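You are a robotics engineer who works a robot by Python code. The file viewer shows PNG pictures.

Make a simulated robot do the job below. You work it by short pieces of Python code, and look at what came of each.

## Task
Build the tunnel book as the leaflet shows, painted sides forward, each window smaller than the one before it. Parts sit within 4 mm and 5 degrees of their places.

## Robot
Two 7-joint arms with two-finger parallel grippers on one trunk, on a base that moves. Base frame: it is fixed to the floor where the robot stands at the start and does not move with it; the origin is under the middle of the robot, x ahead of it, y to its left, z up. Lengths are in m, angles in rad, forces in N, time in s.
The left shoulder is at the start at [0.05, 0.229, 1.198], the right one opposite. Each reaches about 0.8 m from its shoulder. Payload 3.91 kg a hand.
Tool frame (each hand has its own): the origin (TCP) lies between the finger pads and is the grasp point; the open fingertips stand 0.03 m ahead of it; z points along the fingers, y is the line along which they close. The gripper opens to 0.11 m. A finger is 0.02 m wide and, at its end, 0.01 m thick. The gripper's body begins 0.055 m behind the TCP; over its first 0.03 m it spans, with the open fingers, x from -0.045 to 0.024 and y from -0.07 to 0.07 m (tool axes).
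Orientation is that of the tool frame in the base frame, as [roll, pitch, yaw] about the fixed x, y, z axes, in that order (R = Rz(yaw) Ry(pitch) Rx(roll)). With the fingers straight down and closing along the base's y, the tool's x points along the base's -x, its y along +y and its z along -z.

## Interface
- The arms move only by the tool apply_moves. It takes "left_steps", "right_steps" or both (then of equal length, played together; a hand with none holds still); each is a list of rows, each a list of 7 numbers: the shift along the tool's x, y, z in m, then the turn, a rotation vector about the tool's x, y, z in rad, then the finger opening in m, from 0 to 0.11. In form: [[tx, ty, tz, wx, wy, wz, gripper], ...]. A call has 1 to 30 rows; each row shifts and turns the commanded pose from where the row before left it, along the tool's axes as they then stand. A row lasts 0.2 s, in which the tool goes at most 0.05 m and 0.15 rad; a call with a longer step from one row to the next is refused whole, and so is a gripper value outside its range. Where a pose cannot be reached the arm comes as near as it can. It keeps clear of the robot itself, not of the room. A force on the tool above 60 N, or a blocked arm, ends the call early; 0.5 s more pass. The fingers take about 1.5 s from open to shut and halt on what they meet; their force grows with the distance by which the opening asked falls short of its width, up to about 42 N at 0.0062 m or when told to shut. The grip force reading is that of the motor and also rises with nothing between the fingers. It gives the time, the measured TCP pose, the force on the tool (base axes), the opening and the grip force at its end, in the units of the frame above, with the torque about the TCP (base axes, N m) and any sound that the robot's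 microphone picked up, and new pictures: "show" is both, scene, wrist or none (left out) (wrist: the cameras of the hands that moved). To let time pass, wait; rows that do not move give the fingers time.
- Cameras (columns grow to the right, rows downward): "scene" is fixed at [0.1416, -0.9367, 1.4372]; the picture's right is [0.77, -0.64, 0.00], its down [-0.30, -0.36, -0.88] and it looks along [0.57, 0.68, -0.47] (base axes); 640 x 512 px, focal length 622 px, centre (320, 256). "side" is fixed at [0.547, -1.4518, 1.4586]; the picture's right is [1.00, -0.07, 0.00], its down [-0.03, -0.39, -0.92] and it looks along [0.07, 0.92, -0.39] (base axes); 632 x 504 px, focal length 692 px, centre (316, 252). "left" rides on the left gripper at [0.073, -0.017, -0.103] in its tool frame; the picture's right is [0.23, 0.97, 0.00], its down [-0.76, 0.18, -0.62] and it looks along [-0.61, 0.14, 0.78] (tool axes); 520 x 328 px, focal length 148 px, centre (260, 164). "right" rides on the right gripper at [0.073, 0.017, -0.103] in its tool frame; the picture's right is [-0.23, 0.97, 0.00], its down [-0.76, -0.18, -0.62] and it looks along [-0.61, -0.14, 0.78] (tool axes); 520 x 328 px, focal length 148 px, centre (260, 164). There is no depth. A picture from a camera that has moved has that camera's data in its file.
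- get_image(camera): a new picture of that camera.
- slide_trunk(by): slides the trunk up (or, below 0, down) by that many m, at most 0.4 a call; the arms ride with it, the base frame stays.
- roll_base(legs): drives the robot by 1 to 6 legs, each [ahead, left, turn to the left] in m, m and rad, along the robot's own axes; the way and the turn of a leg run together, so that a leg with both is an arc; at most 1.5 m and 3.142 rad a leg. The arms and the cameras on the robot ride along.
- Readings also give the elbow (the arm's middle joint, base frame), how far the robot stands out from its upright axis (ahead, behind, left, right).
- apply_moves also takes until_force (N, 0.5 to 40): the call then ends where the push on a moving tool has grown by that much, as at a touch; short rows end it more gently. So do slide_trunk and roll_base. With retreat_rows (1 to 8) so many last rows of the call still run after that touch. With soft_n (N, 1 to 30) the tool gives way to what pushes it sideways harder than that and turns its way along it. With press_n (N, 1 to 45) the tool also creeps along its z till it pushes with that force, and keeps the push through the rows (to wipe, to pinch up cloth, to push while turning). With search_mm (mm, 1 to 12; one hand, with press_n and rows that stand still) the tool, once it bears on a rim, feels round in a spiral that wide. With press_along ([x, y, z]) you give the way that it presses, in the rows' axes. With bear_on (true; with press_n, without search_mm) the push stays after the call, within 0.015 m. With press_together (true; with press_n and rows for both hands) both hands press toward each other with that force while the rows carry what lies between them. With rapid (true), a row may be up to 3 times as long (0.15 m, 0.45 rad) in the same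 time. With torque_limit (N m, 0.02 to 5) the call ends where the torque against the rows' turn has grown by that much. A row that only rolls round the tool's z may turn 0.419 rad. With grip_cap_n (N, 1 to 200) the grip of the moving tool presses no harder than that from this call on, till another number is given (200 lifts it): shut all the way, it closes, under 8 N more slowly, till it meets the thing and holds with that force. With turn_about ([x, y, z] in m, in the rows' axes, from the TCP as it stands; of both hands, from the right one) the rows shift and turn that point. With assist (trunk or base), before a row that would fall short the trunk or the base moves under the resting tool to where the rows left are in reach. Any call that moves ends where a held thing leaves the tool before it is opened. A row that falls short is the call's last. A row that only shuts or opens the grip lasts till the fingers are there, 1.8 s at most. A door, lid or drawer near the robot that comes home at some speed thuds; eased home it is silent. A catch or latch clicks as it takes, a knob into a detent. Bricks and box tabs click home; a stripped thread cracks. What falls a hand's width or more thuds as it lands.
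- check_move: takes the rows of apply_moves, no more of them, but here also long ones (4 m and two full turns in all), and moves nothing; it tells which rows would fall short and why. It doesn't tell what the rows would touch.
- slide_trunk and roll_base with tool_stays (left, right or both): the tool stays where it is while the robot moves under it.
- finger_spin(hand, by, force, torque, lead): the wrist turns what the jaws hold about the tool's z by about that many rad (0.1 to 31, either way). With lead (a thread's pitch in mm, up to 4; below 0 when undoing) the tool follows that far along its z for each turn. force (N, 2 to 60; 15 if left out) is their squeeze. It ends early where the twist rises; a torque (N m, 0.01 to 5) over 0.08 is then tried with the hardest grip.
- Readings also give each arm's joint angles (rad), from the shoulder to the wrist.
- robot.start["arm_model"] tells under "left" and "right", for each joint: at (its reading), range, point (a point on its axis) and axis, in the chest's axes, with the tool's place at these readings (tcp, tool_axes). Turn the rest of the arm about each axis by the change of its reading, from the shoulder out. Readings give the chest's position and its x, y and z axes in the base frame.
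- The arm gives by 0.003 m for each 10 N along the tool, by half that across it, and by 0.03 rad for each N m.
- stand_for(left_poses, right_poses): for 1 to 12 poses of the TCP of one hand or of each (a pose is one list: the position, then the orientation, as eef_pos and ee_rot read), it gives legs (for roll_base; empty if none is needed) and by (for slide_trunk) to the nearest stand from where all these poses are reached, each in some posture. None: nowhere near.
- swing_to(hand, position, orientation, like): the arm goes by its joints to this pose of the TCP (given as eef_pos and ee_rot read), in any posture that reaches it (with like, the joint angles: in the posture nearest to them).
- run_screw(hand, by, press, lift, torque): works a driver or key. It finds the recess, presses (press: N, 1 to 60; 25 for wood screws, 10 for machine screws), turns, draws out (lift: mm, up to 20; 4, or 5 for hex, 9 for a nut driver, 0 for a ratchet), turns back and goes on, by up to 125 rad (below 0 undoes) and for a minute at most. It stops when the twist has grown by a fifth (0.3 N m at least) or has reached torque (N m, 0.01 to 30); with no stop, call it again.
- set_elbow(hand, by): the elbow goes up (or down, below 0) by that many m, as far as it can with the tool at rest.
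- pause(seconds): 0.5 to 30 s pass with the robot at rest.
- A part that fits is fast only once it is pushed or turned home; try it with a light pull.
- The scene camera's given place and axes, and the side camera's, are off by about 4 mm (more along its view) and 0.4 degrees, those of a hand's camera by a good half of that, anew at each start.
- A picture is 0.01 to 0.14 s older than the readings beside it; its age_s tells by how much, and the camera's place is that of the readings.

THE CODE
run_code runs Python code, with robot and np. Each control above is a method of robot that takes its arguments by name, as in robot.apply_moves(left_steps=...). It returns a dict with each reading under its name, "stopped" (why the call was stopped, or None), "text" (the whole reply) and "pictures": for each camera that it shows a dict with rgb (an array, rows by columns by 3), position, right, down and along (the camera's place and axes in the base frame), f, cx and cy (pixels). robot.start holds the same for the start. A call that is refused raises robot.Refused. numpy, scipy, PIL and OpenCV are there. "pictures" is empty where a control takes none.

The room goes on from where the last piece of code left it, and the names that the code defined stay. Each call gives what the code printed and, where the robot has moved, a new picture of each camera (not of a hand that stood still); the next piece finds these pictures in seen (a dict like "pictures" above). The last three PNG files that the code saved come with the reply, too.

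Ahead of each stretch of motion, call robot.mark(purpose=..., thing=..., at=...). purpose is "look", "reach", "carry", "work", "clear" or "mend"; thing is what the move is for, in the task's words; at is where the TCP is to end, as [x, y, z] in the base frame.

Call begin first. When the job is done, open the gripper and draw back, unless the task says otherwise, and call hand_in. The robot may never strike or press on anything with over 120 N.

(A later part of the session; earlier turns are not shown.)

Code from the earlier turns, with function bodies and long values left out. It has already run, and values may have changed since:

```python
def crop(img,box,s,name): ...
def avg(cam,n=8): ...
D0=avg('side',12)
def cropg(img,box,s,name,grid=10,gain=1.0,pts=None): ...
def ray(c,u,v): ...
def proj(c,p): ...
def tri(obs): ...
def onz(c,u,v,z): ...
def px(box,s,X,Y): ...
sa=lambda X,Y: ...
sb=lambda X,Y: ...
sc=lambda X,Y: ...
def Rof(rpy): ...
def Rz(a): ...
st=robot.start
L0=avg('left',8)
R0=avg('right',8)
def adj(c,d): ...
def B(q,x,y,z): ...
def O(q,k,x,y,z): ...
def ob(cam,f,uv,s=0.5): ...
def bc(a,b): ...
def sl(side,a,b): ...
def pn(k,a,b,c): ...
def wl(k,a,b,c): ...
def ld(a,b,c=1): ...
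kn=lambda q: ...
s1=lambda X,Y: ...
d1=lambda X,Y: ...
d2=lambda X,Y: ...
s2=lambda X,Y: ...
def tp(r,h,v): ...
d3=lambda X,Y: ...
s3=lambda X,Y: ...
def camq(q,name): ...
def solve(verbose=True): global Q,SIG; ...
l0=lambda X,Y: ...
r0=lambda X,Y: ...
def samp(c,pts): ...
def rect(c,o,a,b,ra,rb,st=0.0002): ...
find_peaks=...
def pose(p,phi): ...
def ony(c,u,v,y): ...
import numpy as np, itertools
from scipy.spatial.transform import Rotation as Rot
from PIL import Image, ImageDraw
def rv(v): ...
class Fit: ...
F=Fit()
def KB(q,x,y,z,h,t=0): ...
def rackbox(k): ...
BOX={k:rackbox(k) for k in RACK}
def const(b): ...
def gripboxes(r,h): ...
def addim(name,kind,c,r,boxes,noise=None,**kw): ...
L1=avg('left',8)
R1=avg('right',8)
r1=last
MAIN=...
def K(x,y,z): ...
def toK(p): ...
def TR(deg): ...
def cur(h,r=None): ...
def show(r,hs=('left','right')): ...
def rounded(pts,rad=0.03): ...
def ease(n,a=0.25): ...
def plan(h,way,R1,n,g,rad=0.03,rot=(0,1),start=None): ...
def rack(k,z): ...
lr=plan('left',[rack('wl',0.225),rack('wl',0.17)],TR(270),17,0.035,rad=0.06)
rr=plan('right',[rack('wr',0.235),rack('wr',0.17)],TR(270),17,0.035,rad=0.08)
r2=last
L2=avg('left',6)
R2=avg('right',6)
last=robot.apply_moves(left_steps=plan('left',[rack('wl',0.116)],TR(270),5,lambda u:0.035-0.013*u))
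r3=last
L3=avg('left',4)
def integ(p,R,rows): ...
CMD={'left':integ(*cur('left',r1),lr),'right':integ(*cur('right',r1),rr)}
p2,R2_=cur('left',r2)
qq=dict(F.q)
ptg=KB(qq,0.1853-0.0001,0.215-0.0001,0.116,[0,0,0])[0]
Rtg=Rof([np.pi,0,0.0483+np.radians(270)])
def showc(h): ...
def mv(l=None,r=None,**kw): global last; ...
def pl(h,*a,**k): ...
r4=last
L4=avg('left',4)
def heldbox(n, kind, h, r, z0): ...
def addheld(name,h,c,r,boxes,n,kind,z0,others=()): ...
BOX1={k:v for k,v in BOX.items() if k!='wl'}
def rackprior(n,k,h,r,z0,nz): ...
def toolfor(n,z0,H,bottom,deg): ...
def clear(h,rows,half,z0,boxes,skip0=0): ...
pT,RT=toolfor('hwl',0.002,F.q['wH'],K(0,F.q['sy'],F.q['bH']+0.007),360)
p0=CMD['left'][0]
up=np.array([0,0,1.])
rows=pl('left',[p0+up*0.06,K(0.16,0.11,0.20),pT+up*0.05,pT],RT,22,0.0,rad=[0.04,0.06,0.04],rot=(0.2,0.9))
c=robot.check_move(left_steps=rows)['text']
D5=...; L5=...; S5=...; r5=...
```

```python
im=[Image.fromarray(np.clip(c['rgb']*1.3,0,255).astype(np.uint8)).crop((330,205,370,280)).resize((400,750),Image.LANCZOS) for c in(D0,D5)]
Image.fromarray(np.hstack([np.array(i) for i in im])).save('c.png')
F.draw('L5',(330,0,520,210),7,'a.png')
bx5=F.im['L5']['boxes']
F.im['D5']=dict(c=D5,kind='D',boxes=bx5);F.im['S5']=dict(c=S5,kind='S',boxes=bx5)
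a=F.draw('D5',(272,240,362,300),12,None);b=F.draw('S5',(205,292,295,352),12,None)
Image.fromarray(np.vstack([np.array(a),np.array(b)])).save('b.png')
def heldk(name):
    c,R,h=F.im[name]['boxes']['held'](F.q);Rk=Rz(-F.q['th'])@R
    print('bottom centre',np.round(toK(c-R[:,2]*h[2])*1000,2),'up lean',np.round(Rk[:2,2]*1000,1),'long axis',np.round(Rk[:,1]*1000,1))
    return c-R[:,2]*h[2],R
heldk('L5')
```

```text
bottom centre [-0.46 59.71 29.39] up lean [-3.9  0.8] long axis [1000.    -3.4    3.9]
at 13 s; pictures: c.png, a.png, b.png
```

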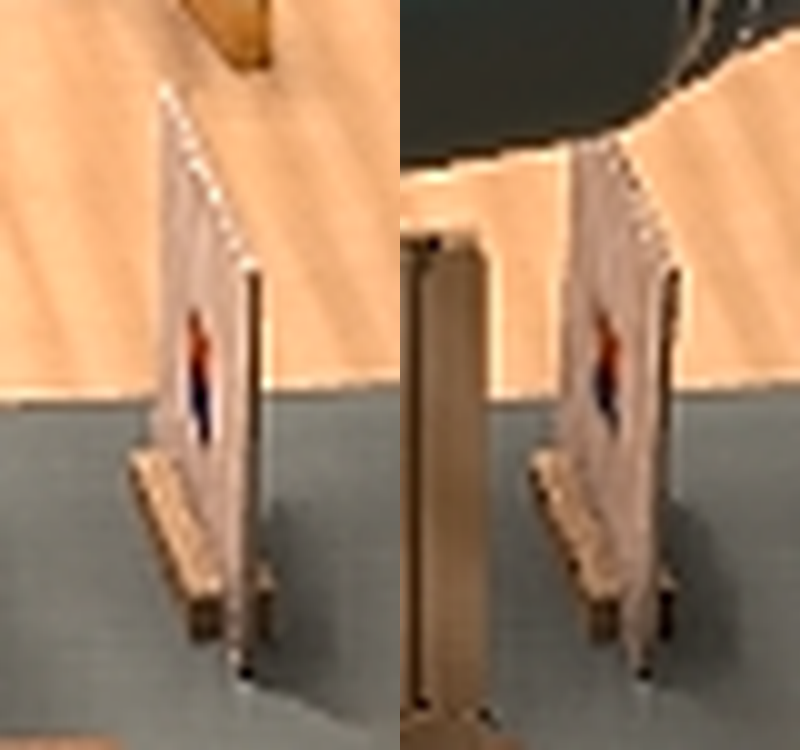

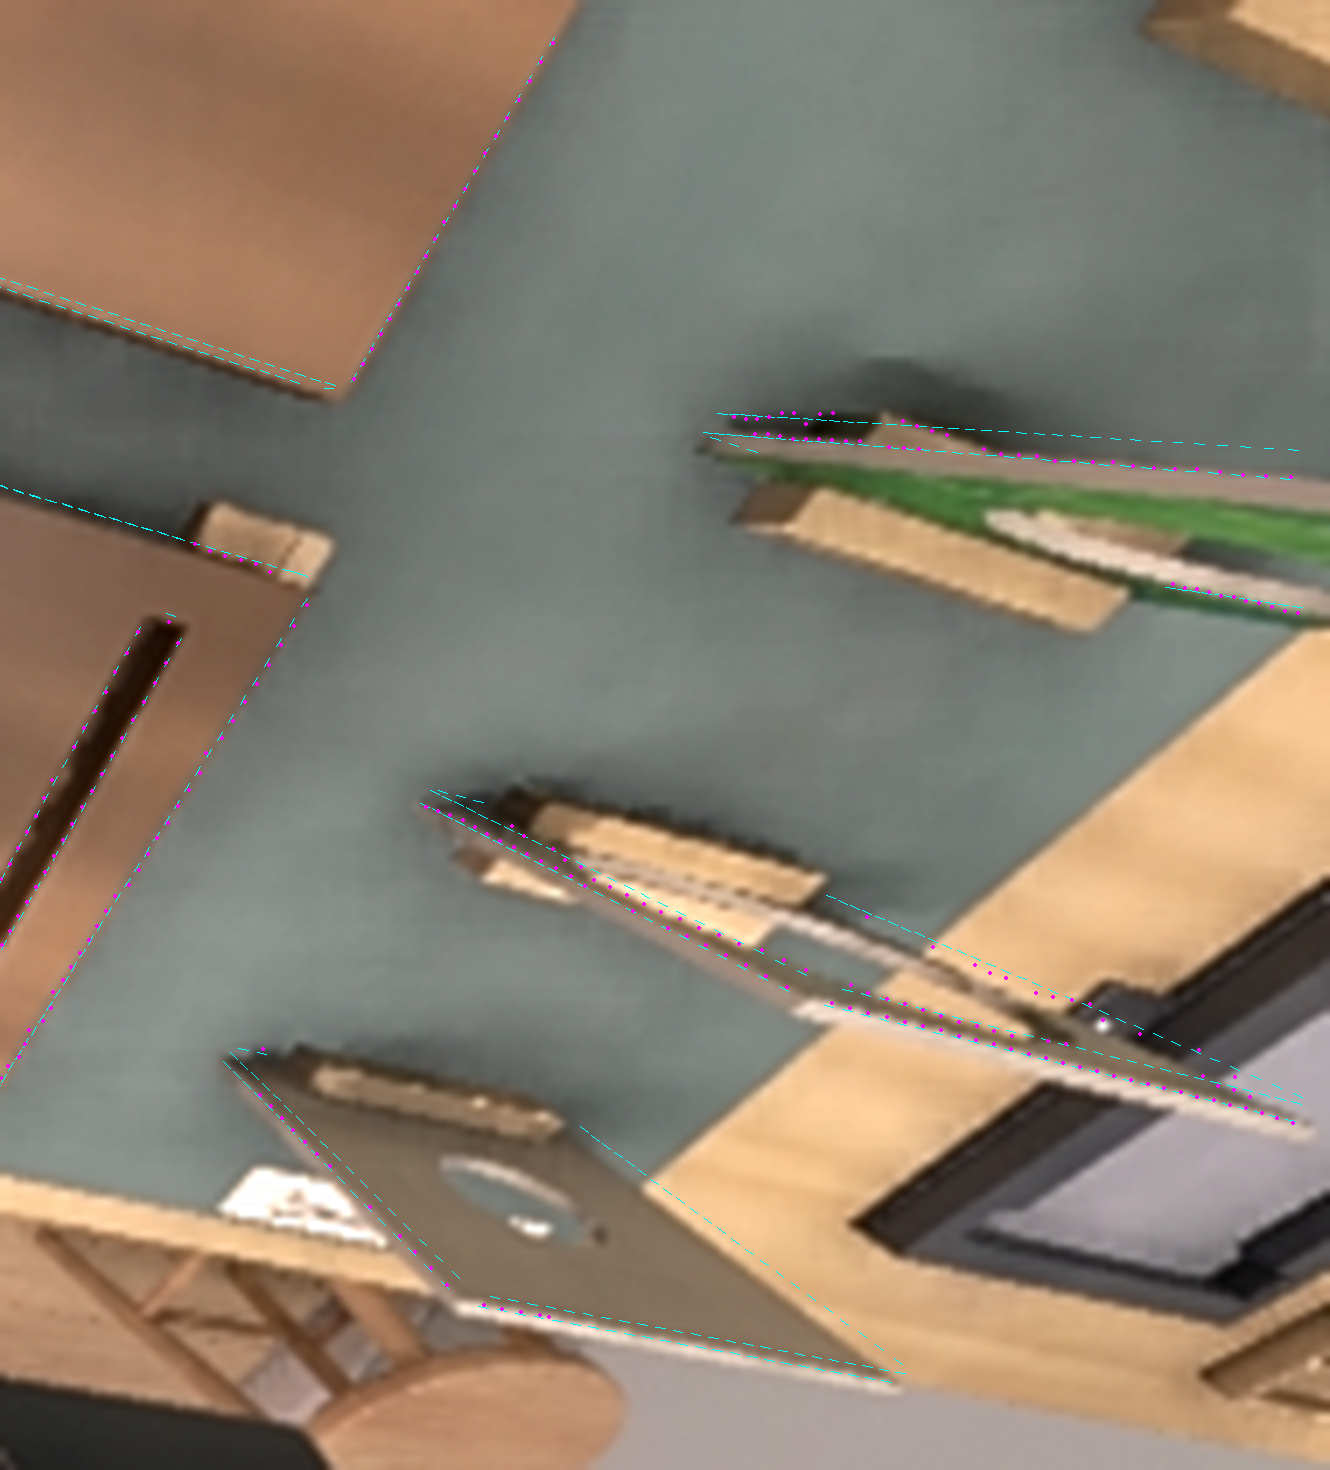

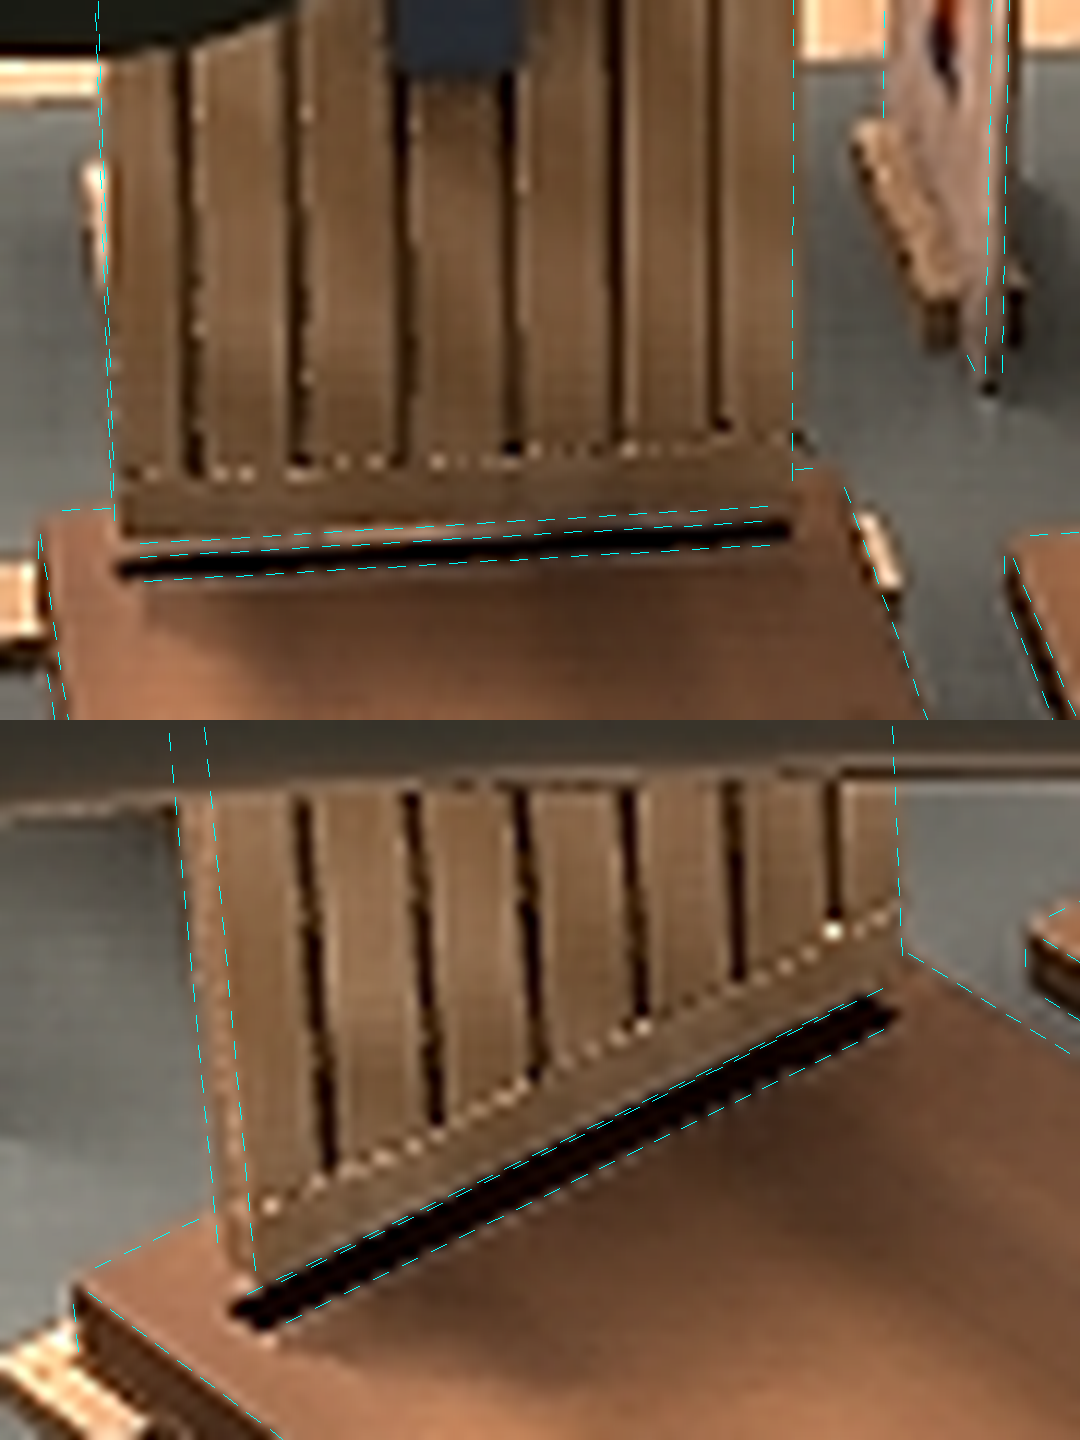

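```python
del F.im['D5'],F.im['S5']
F.par('fly2_x',0,0.002);F.par('fly2_y',0,0.003);F.par('fly2_t',0,0.02);F.par('fly2_l',0.04,0.03)
def fly2(q):
    h=np.array([q['pT']/2,q['pW']/2,q['pH']/2]);c,R,_=KB(q,q['rx0']+2*q['rdx']+q['fly2_x'],q['ry']+q['fly2_y'],0,h,q['fly2_t'])
    R=R@rv([0,q['fly2_l'],0]);return c+R[:,2]*h[2],R,h
BOX1['fly']=fly2
addheld('L5','left',L5,r5,BOX1,'hwl','w',0.002)
F.im['L5']['skip']=('fly','green','purple','red')
for i in range(6): F.q[f'nL5_{i}']=0
F.measure('L5',1.5);F.solve(4);F.rep([f'nL5_{i}' for i in range(6)])
F.im['L5']['skip']=('fly',)
F.measure('L5',1.5);F.solve(3);F.rep([f'nL5_{i}' for i in range(6)])
F.im['L5']['skip']=()
for rng in(2,1.5,1.2): F.measure('L5',rng);F.solve(2)
F.rep([f'nL5_{i}' for i in range(6)]);F.rep([f'hwl{i}' for i in range(6)]);F.rep(['fly2_x','fly2_y','fly2_t','fly2_l']);F.rep(MAIN);F.rep([f'{c}{i}' for c in'SDLR' for i in range(6)])
F.draw('L5',(200,0,520,210),5,'a.png');F.draw('L5',(0,0,260,150),6,'b.png');heldk('L5');show(last,['left'])
```

```text
nL5_0 0.7±0.3; nL5_1 0.2±0.4; nL5_2 0.7±0.3; nL5_3 -0.5±0.8; nL5_4 0.6±0.8; nL5_5 -0.8±0.7
nL5_0 0.9±0.3; nL5_1 0.2±0.4; nL5_2 0.7±0.3; nL5_3 -0.2±0.8; nL5_4 0.8±0.8; nL5_5 0.6±0.5
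nL5_0 1.0±0.3; nL5_1 0.2±0.4; nL5_2 0.8±0.3; nL5_3 -0.2±0.8; nL5_4 0.8±0.8; nL5_5 0.7±0.5
hwl0 0.0±0.3; hwl1 -0.5±0.3; hwl2 0.2±0.4; hwl3 0.5±2.3; hwl4 -4.3±1.7; hwl5 -0.8±2.8
fly2_x 0.0±2.0; fly2_y 0.0±3.0; fly2_t 0.0±20.0; fly2_l 40.0±30.0
bx 629.4±0.2; by -242.9±0.3; th 47.0±1.0; z0 807.8±0.6; bL 139.5±0.2; bW 169.8±0.2; bH 21.8±0.1; sy 60.5±0.1; sL 115.7±0.5; sW 9.2±0.1; pW 118.6±0.2; pH 97.0±0.2; pT 3.2±0.0; wL 115.4±0.2; wH 115.4±0.2; wT 9.0±0.1; lL 134.0±0.3; lW 151.8±0.3; lH 10.6±0.2; rx0 -39.8±0.2; rdx 74.9±0.1; ry 214.8±0.3; lx 165.0±0.4
S0 -0.1±1.0; S1 -1.7±1.1; S2 3.8±0.9; S3 3.0±0.7; S4 0.5±0.8; S5 -7.3±1.0; D0 1.9±1.4; D1 -1.9±1.4; D2 -1.1±1.3; D3 -3.2±0.9; D4 5.2±1.0; D5 0.4±1.0; L0 -0.3±0.3; L1 1.1±0.4; L2 -0.4±0.5; L3 2.1±0.8; L4 -0.7±0.8; L5 -4.7±0.9; R0 0.5±0.6; R1 -1.2±0.7; R2 -0.3±0.7; R3 3.0±1.1; R4 1.4±1.1; R5 0.9±1.1
bottom centre [ 0.67 59.76 29.67] up lean [-3.9  0.3] long axis [1000.     1.4    3.9]
left kit [ -0.8  59.2 146.5] yaw 360.00 zlean(mrad) [ 9.  -0.6] Fk [-0.5 -0.2 -1. ] M [-0.01, 0.0, 0.01] w 0.0083 gf 42.2 j [1.587, 0.354, -1.759, 1.866, -1.62, 1.389, 1.559]
stopped: None t 13.5
  | left joints allow a turn about the tool's z of: [4.538, -1.396]
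at 13 s; pictures: a.png, b.png
```

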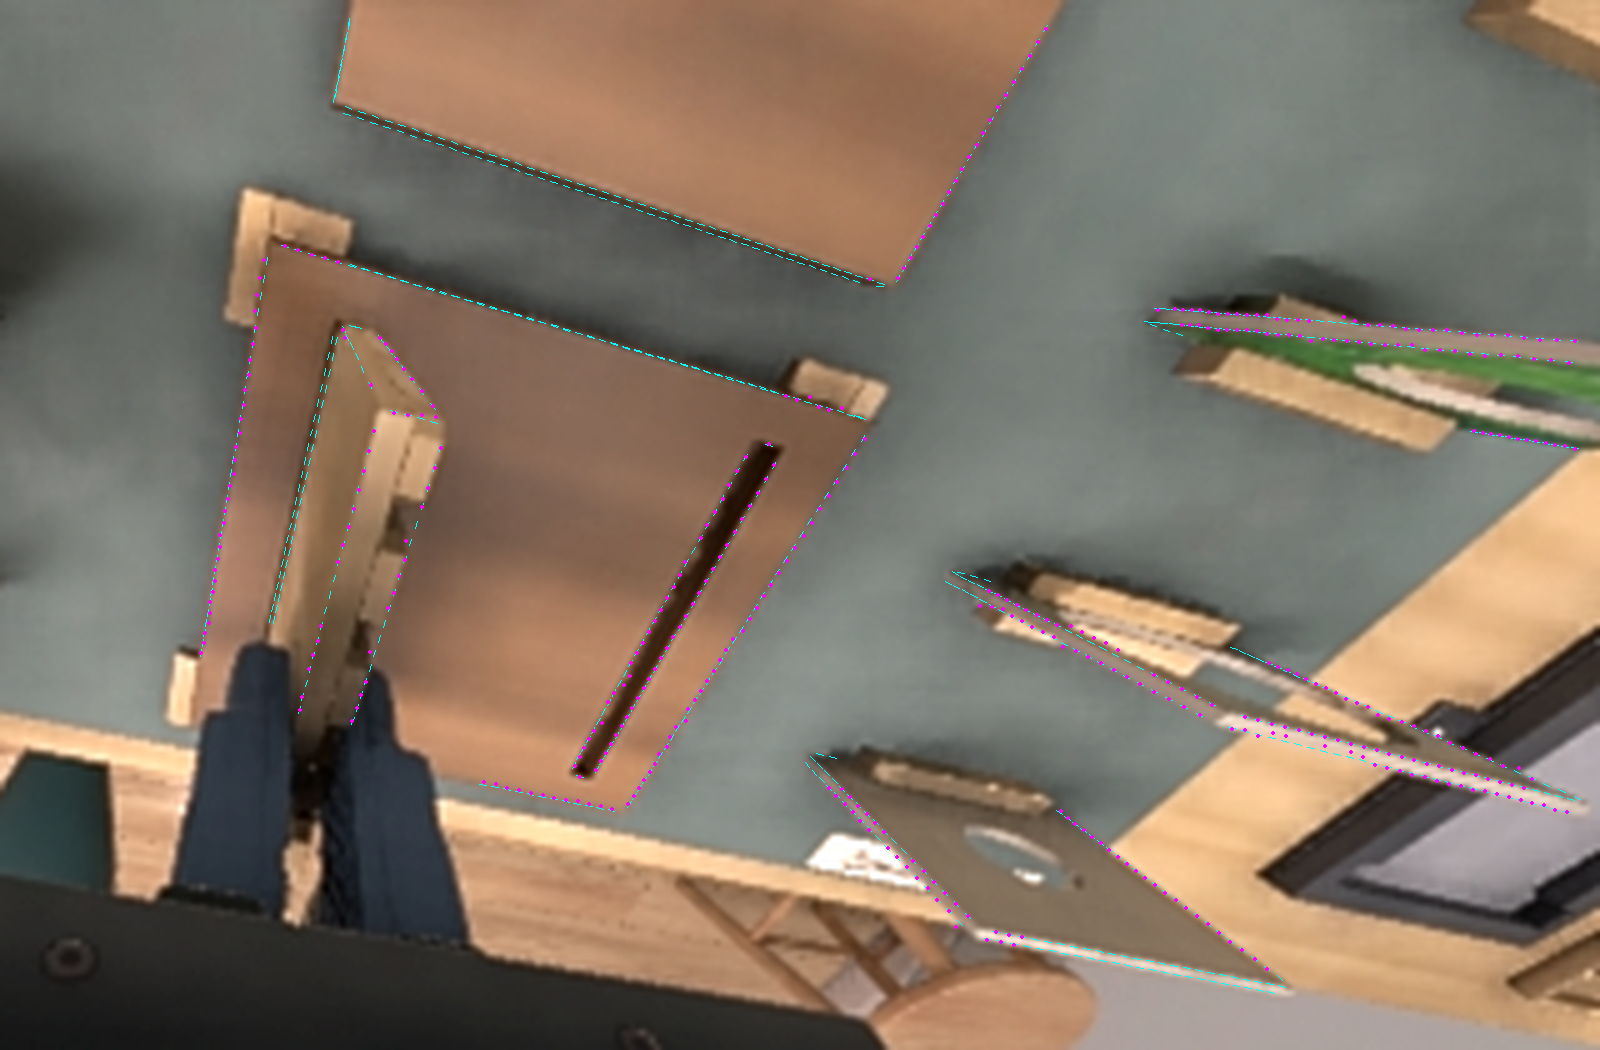

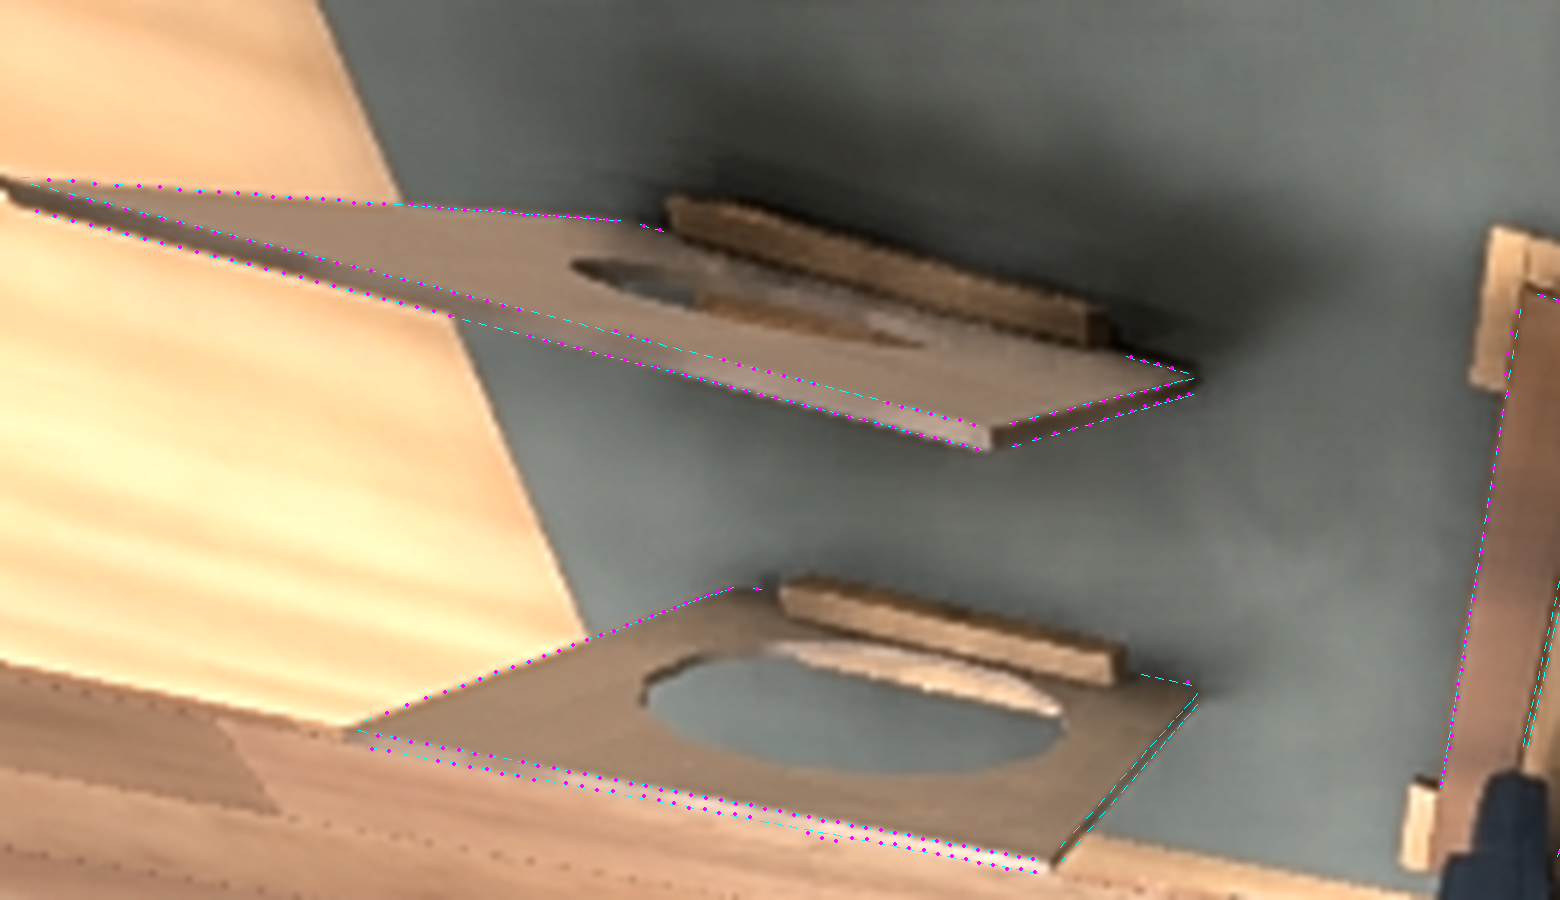

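```python
def addfixed(name,kind,c,src,vmin,only=('held',),umin=0,umax=9999):
    m=np.zeros(c['rgb'].shape[:2],bool);m[vmin:,umin:umax]=True
    F.im[name]=dict(c=c,kind=kind,boxes=F.im[src]['boxes'],mask=m,filt=lambda e:e[0] in only)
addfixed('D5','D',D5,'L5',246);addfixed('S5','S',S5,'L5',301)
for rng in(1.2,1.0):
    F.measure('D5',rng);F.measure('S5',rng);F.solve(2)
heldk('L5');F.rep([f'hwl{i}' for i in range(6)]);F.rep([f'nL5_{i}' for i in range(6)])
cD=F.cam(F.q,'D5');cS=F.cam(F.q,'S5');Rk=Rz(F.q['th'])
for c in(cD,cS):
    im=rect(c,K(0,0.0553,0),Rk[:,0],Rk[:,2],(-0.07,0.07),(0.046,0.064),0.0001);pr=im.mean((0,2))
    pk,_=find_peaks(-pr,prominence=12);x=-70+pk*0.1;print(np.round(x,1),x[np.abs(x)<50].mean())
    im=rect(c,K(0,0,F.q['bH']),Rk[:,0],Rk[:,1],(-0.066,0.066),(0.058,0.063),0.0001);pr=im.mean((0,2));g=np.gradient(pr)
    print('slot ends',-66+0.1*np.argmin(g[:200]),-66+0.1*(1120+np.argmax(g[1120:])))
a=F.draw('D5',(272,240,362,300),12,None);b=F.draw('S5',(205,292,295,352),12,None)
Image.fromarray(np.vstack([np.array(a),np.array(b)])).save('b.png')
```

```text
bottom centre [ 0.47 59.97 29.67] up lean [-3.5 -0.4] long axis [1000.    -0.6    3.5]
hwl0 -0.1±0.3; hwl1 -0.5±0.3; hwl2 0.2±0.4; hwl3 1.3±2.3; hwl4 -4.8±1.6; hwl5 1.3±2.6
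nL5_0 0.9±0.3; nL5_1 0.2±0.4; nL5_2 0.8±0.3; nL5_3 -0.3±0.8; nL5_4 0.8±0.8; nL5_5 0.7±0.5
[-45.3 -27.4  -9.    9.3  27.1  32.   43.7] 4.342857142857148
slot ends -58.2 58.0
[-61.8 -44.5 -26.4 -17.3  -8.5   9.8  27.7  32.9  45.4] 2.387500000000003
slot ends -58.1 58.2
at 13 s; pictures: b.png
```

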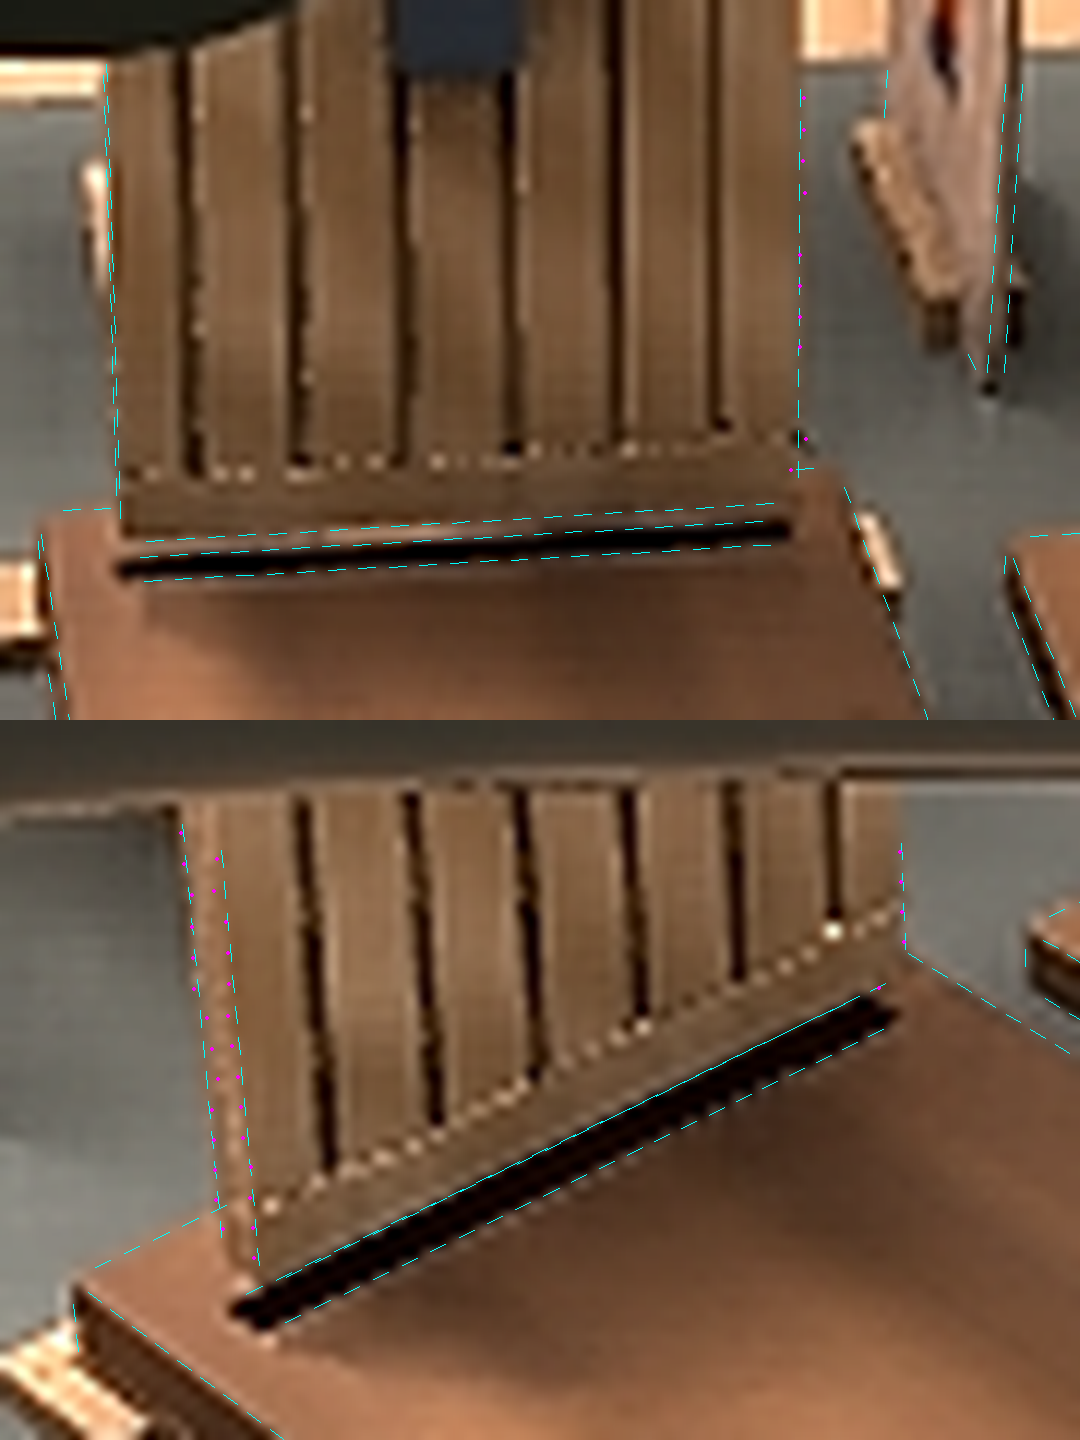

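```python
def krows(h,steps,g):
    # steps: shifts in kit axes (mm), optional turn in kit axes (mrad)
    p,R=CMD[h];Rk=Rz(F.q['th']);rows=[]
    for s in steps:
        s=np.r_[s,np.zeros(6-len(s))]/1000.;w=R.T@Rk@s[3:]
        rows.append([float(x) for x in np.r_[R.T@Rk@s[:3],w,g]]);R=R@rv(w)
    return rows
robot.mark(purpose='carry',thing='left side wall',at=[float(x) for x in K(0,0.0605,0.128)])
mv(l=krows('left',[(-0.3,0.55,-2)]+[(0,0,-1.5)]*5+[(0,0,-2.2)]*6,0.0),until_force=4)
```

```text
left kit [  0.5  60.5 136.6] yaw 360.00 zlean(mrad) [ 7.  -0.6] Fk [ 0.2 -0.  -1.1] M [0.03, 0.02, -0.02] w 0.0083 gf 41.6 j [1.569, 0.353, -1.772, 1.862, -1.639, 1.377, 1.56]
stopped: stopped in row 8 (left hand): the force on the tool changed by as much as was asked; the commanded pose now lies on the row's line, as far along as the tool got t 15.6
  | left joints allow a turn about the tool's z of: [4.538, -1.396]
  | stopped in row 8 (left hand): the force on the tool changed by as much as was asked; the commanded pose now lies on the row's line, as far along as the tool got
  cmd left [  0.5  60.5 136.6] yaw 360.00 [ 7.  -0.6]
at 16 s; pictures: scene, left, side
```

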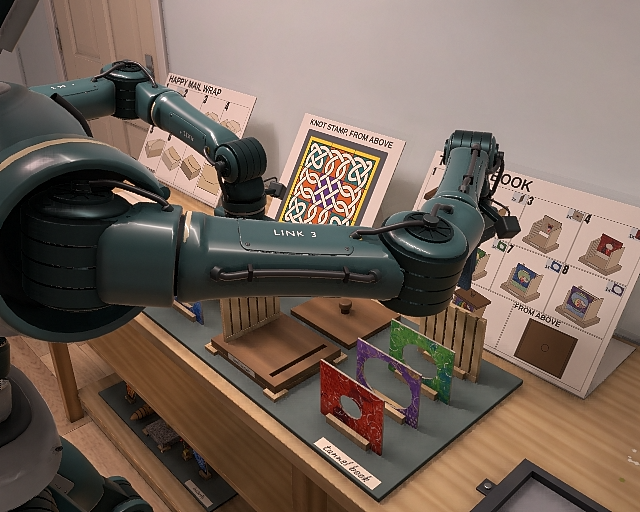

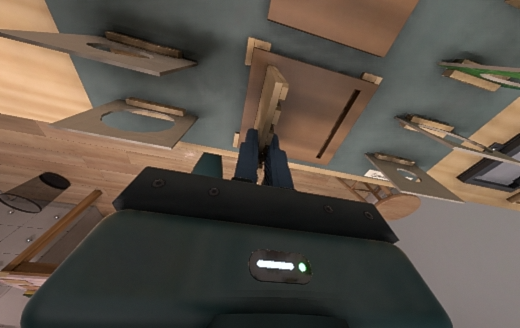

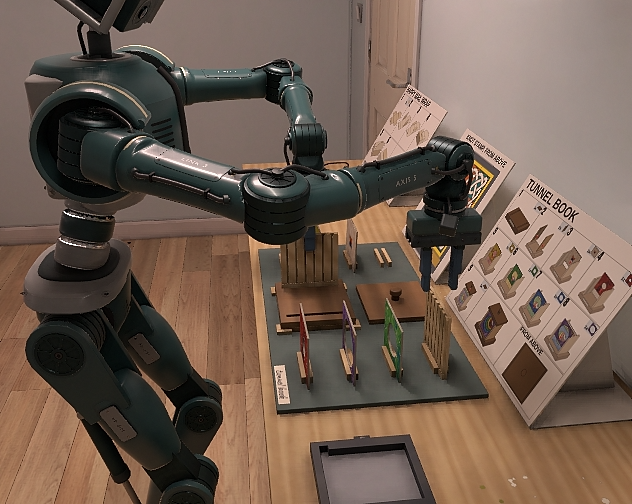

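```python
r6=last;L6=avg('left',6);D6=avg('side',4);S6=avg('scene',4)
F.par6('hwl_b',[0.002,0.0005,0.001],[0.004,0.02,0.004])
for i in range(6): F.P[f'hwl_b{i}']=(F.q[f'hwl{i}'],[0.0005,0.0001,0.0005,0.002,0.01,0.002][i]);F.q[f'hwl_b{i}']=F.q[f'hwl{i}']
addheld('L6','left',L6,r6,BOX1,'hwl_b','w',0.002)
addfixed('D6','D',D6,'L6',246);addfixed('S6','S',S6,'L6',301)
for rng in(1.5,1.2,1.0):
    for n in('L6','D6','S6'): F.measure(n,rng)
    F.solve(2)
heldk('L6');F.rep([f'hwl_b{i}' for i in range(6)]);F.rep([f'nL6_{i}' for i in range(6)])
F.draw('L6',(200,0,520,210),5,'a.png')
cropg(S6['rgb'],(205,292,295,352),14,'b.png',gain=1.4);cropg(D6['rgb'],(272,240,362,300),14,'c.png',gain=1.4)
```

```text
bottom centre [ 0.48 61.24 18.94] up lean [-2.6 -0.7] long axis [1000.    -2.4    2.6]
hwl_b0 -0.2±0.3; hwl_b1 -0.5±0.1; hwl_b2 0.1±0.5; hwl_b3 1.0±2.0; hwl_b4 -4.2±3.6; hwl_b5 2.1±1.9
nL6_0 -0.0±0.3; nL6_1 0.1±0.3; nL6_2 -0.2±0.2; nL6_3 0.3±0.7; nL6_4 0.3±0.7; nL6_5 -0.2±0.5
at 16 s; pictures: a.png, b.png, c.png
```

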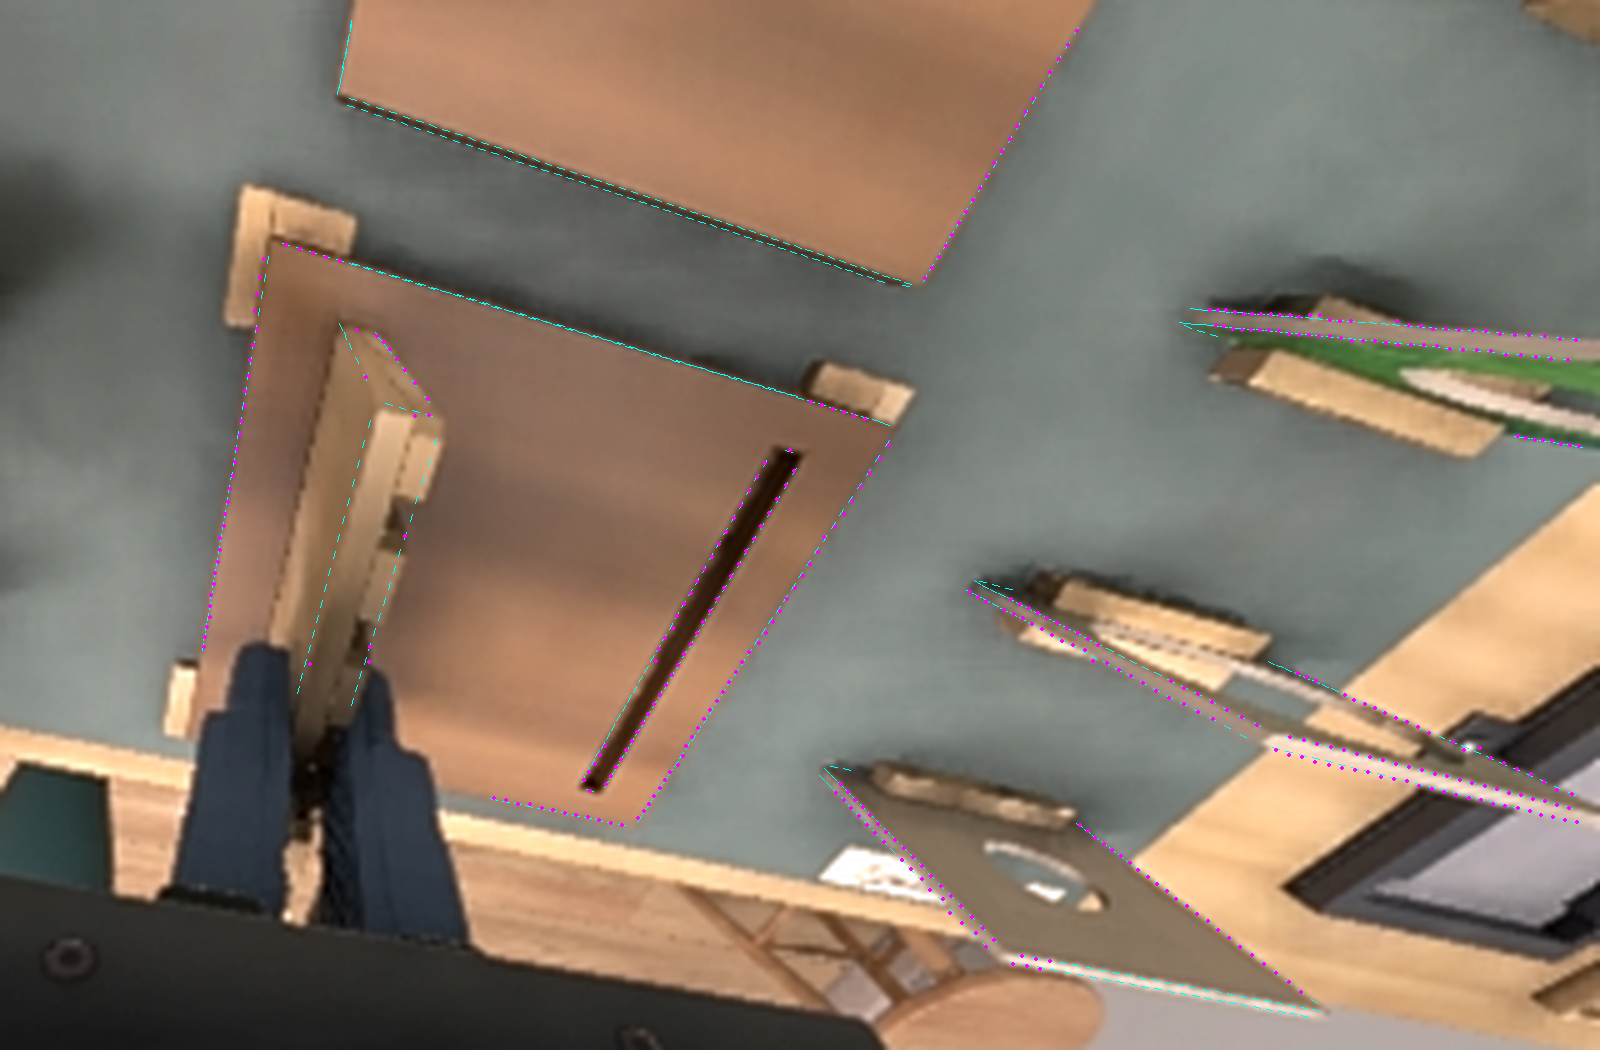

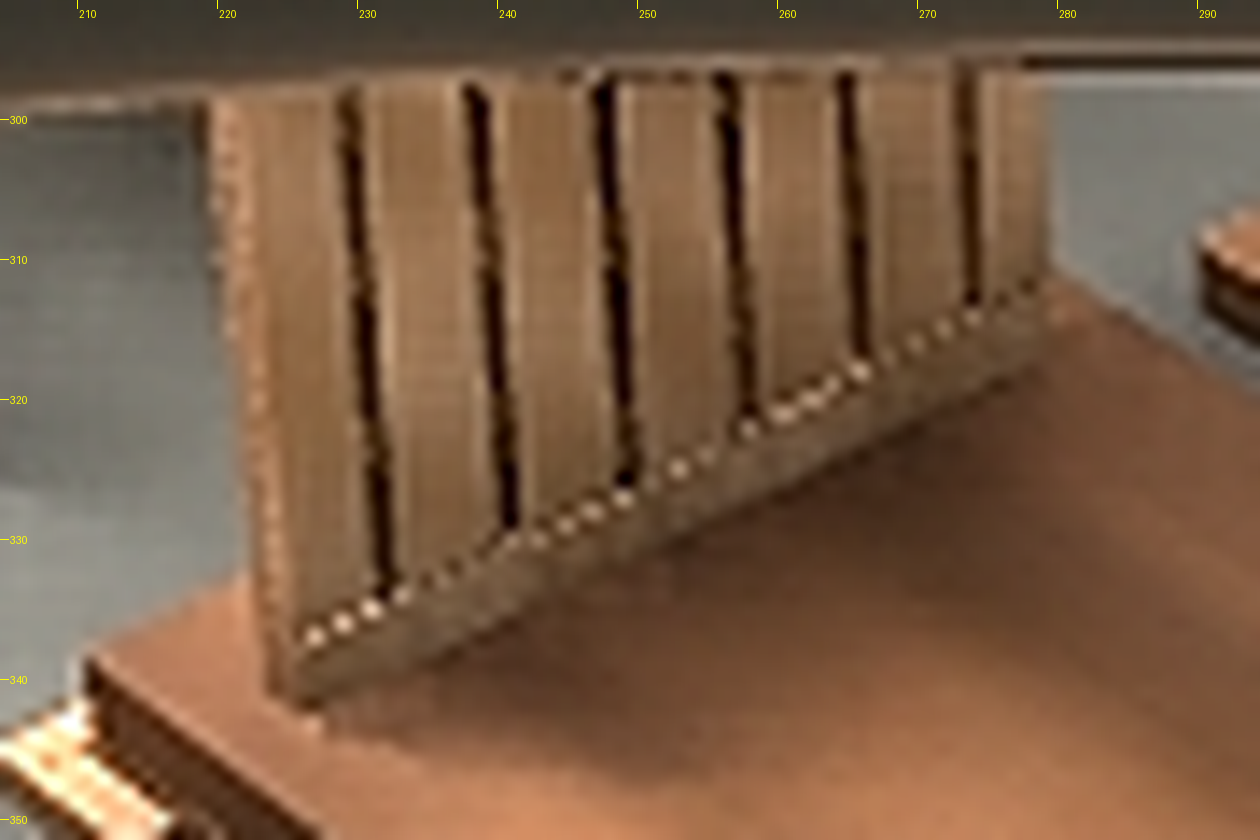

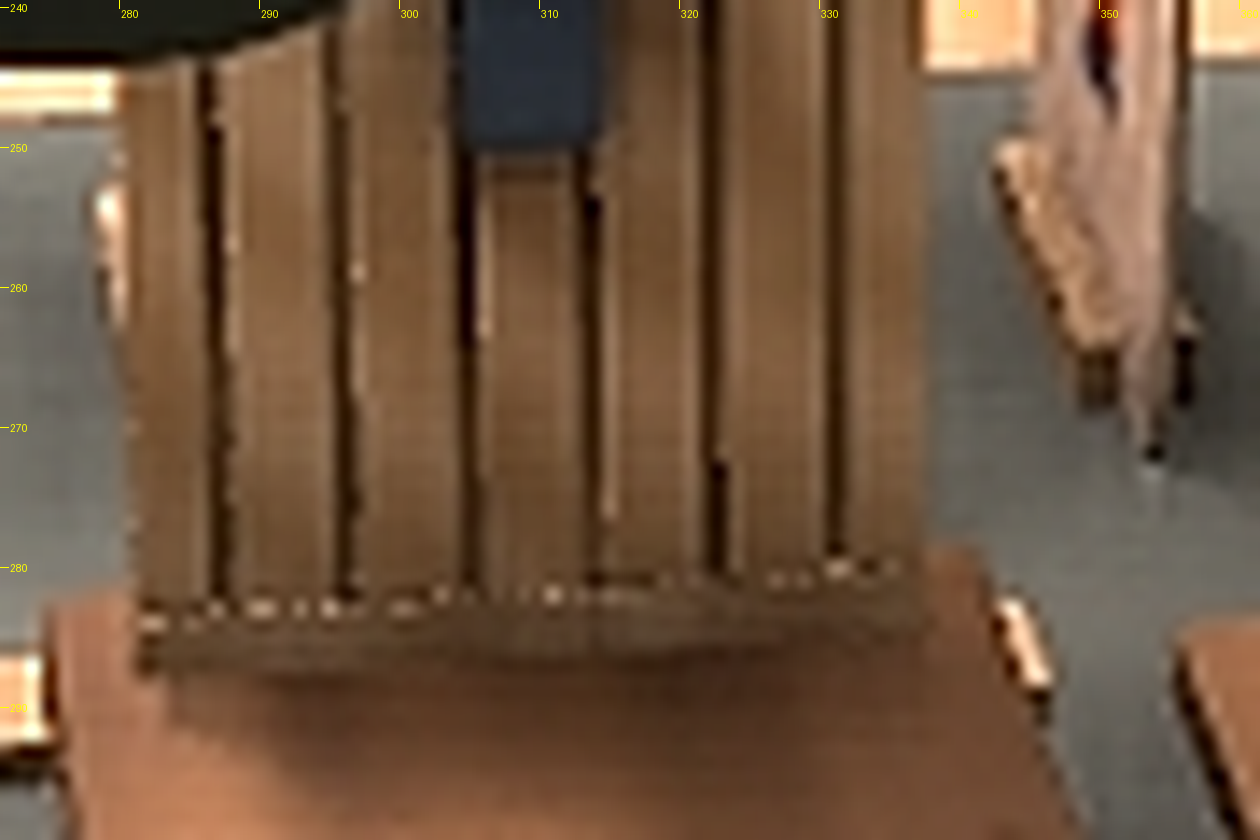

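```python
def camM(c): return np.stack([c['right'],c['down'],c['along']],1)
MOUNT={}
for h,prs in(('left',[(L0,st),(L1,r1),(L2,r2),(L3,r3),(L4,r4),(L5,r5),(L6,r6)]),('right',[(R0,st),(R1,r1),(R2,r2)])):
    ts=[cur(h,r)[1].T@(c['position']-cur(h,r)[0]) for c,r in prs];Ms=Rot.from_matrix([cur(h,r)[1].T@camM(c) for c,r in prs])
    print(h,np.round(np.array(ts)*1000,1).tolist(),np.round((Ms[0].inv()*Ms).as_rotvec()*1000,1).tolist())
    MOUNT[h]=(np.median(ts,0),Ms[:6].mean().as_matrix())
def fromcam(h,c,r):
    t,M=MOUNT[h];R=Rot.from_matrix(camM(c)@M.T);r=dict(r);r[h+'_eef_pos']=c['position']-R.as_matrix()@t;r[h+'_ee_rot']=R.as_euler('xyz');return r
print(toK(fromcam('left',L6,r6)['left_eef_pos'])*1000)
def along(p,R,rows,pm):
    best=(9,None)
    for r in rows:
        d=R@np.array(r[:3]);n2=d@d
        f=np.clip((pm-p)@d/n2,0,1) if n2>0 else 0
        e=np.linalg.norm(p+f*d-pm)
        if e<best[0]: best=(e,(p+f*d,R@rv(np.array(r[3:6])*f)))
        p,R=p+d,R@rv(r[3:6])
    return best[1]
def mv(l=None,r=None,**kw):
    global last
    a={}
    if l is not None: a['left_steps']=l
    if r is not None: a['right_steps']=r
    last=robot.apply_moves(**a,**kw)
    for h,rows in(('left',l),('right',r)):
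        if rows is None: continue
        if kw.get('press_n') or kw.get('soft_n'): CMD[h]=(cur(h)[0],integ(*CMD[h],rows)[1])
        elif last['stopped']: CMD[h]=along(*CMD[h],rows,cur(h)[0])
        else: CMD[h]=integ(*CMD[h],rows)
    hs=[h for h,x in(('left',l),('right',r)) if x is not None]
    show(last,hs)
    for h in hs: showc(h)
    return last
pc=pT+Rz(F.q['th'])@np.array([-0.0003,0.00055,0]);pc[2]=r6['left_eef_pos'][2];CMD['left']=(pc,RT);showc('left')
mv(l=krows('left',[(0,0,-2)]*7,0.0),until_force=8)
```

```text
left [[72.7, -16.3, -104.0], [74.4, -17.1, -101.7], [72.5, -17.6, -102.5], [72.8, -18.2, -101.3], [72.8, -18.2, -101.3], [72.9, -18.4, -101.1], [72.2, -17.4, -102.6]] [[0.0, 0.0, 0.0], [-2.1, 3.9, 1.0], [2.1, 3.5, 2.5], [1.8, 1.8, 5.4], [1.8, 1.3, 5.5], [0.5, 2.8, 3.1], [1.0, 3.7, 2.7]]
right [[71.2, 18.7, -102.5], [71.3, 17.2, -103.5], [71.7, 16.1, -103.4]] [[0.0, 0.0, 0.0], [-1.7, -1.4, 0.4], [-0.2, -0.3, 1.1]]
[ -0.0534  60.122  137.619 ]
  cmd left [  0.5  60.9 136.7] yaw 359.92 [ 4.5 -0.4]
left kit [  0.6  60.7 125.8] yaw 359.88 zlean(mrad) [ 3.  -0.6] Fk [ 0.3 -0.1  0.4] M [0.01, 0.01, -0.02] w 0.0083 gf 41.7 j [1.55, 0.349, -1.782, 1.85, -1.655, 1.365, 1.553]
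stopped: stopped in row 7 (left hand): the force on the tool changed by as much as was asked; the commanded pose now lies on the row's line, as far along as the tool got t 17.9
  | left joints allow a turn about the tool's z of: [4.538, -1.396]
  | stopped in row 7 (left hand): the force on the tool changed by as much as was asked; the commanded pose now lies on the row's line, as far along as the tool got
  cmd left [  0.5  60.9 125.8] yaw 359.92 [ 4.5 -0.4]
at 18 s; pictures: scene, left, side
```

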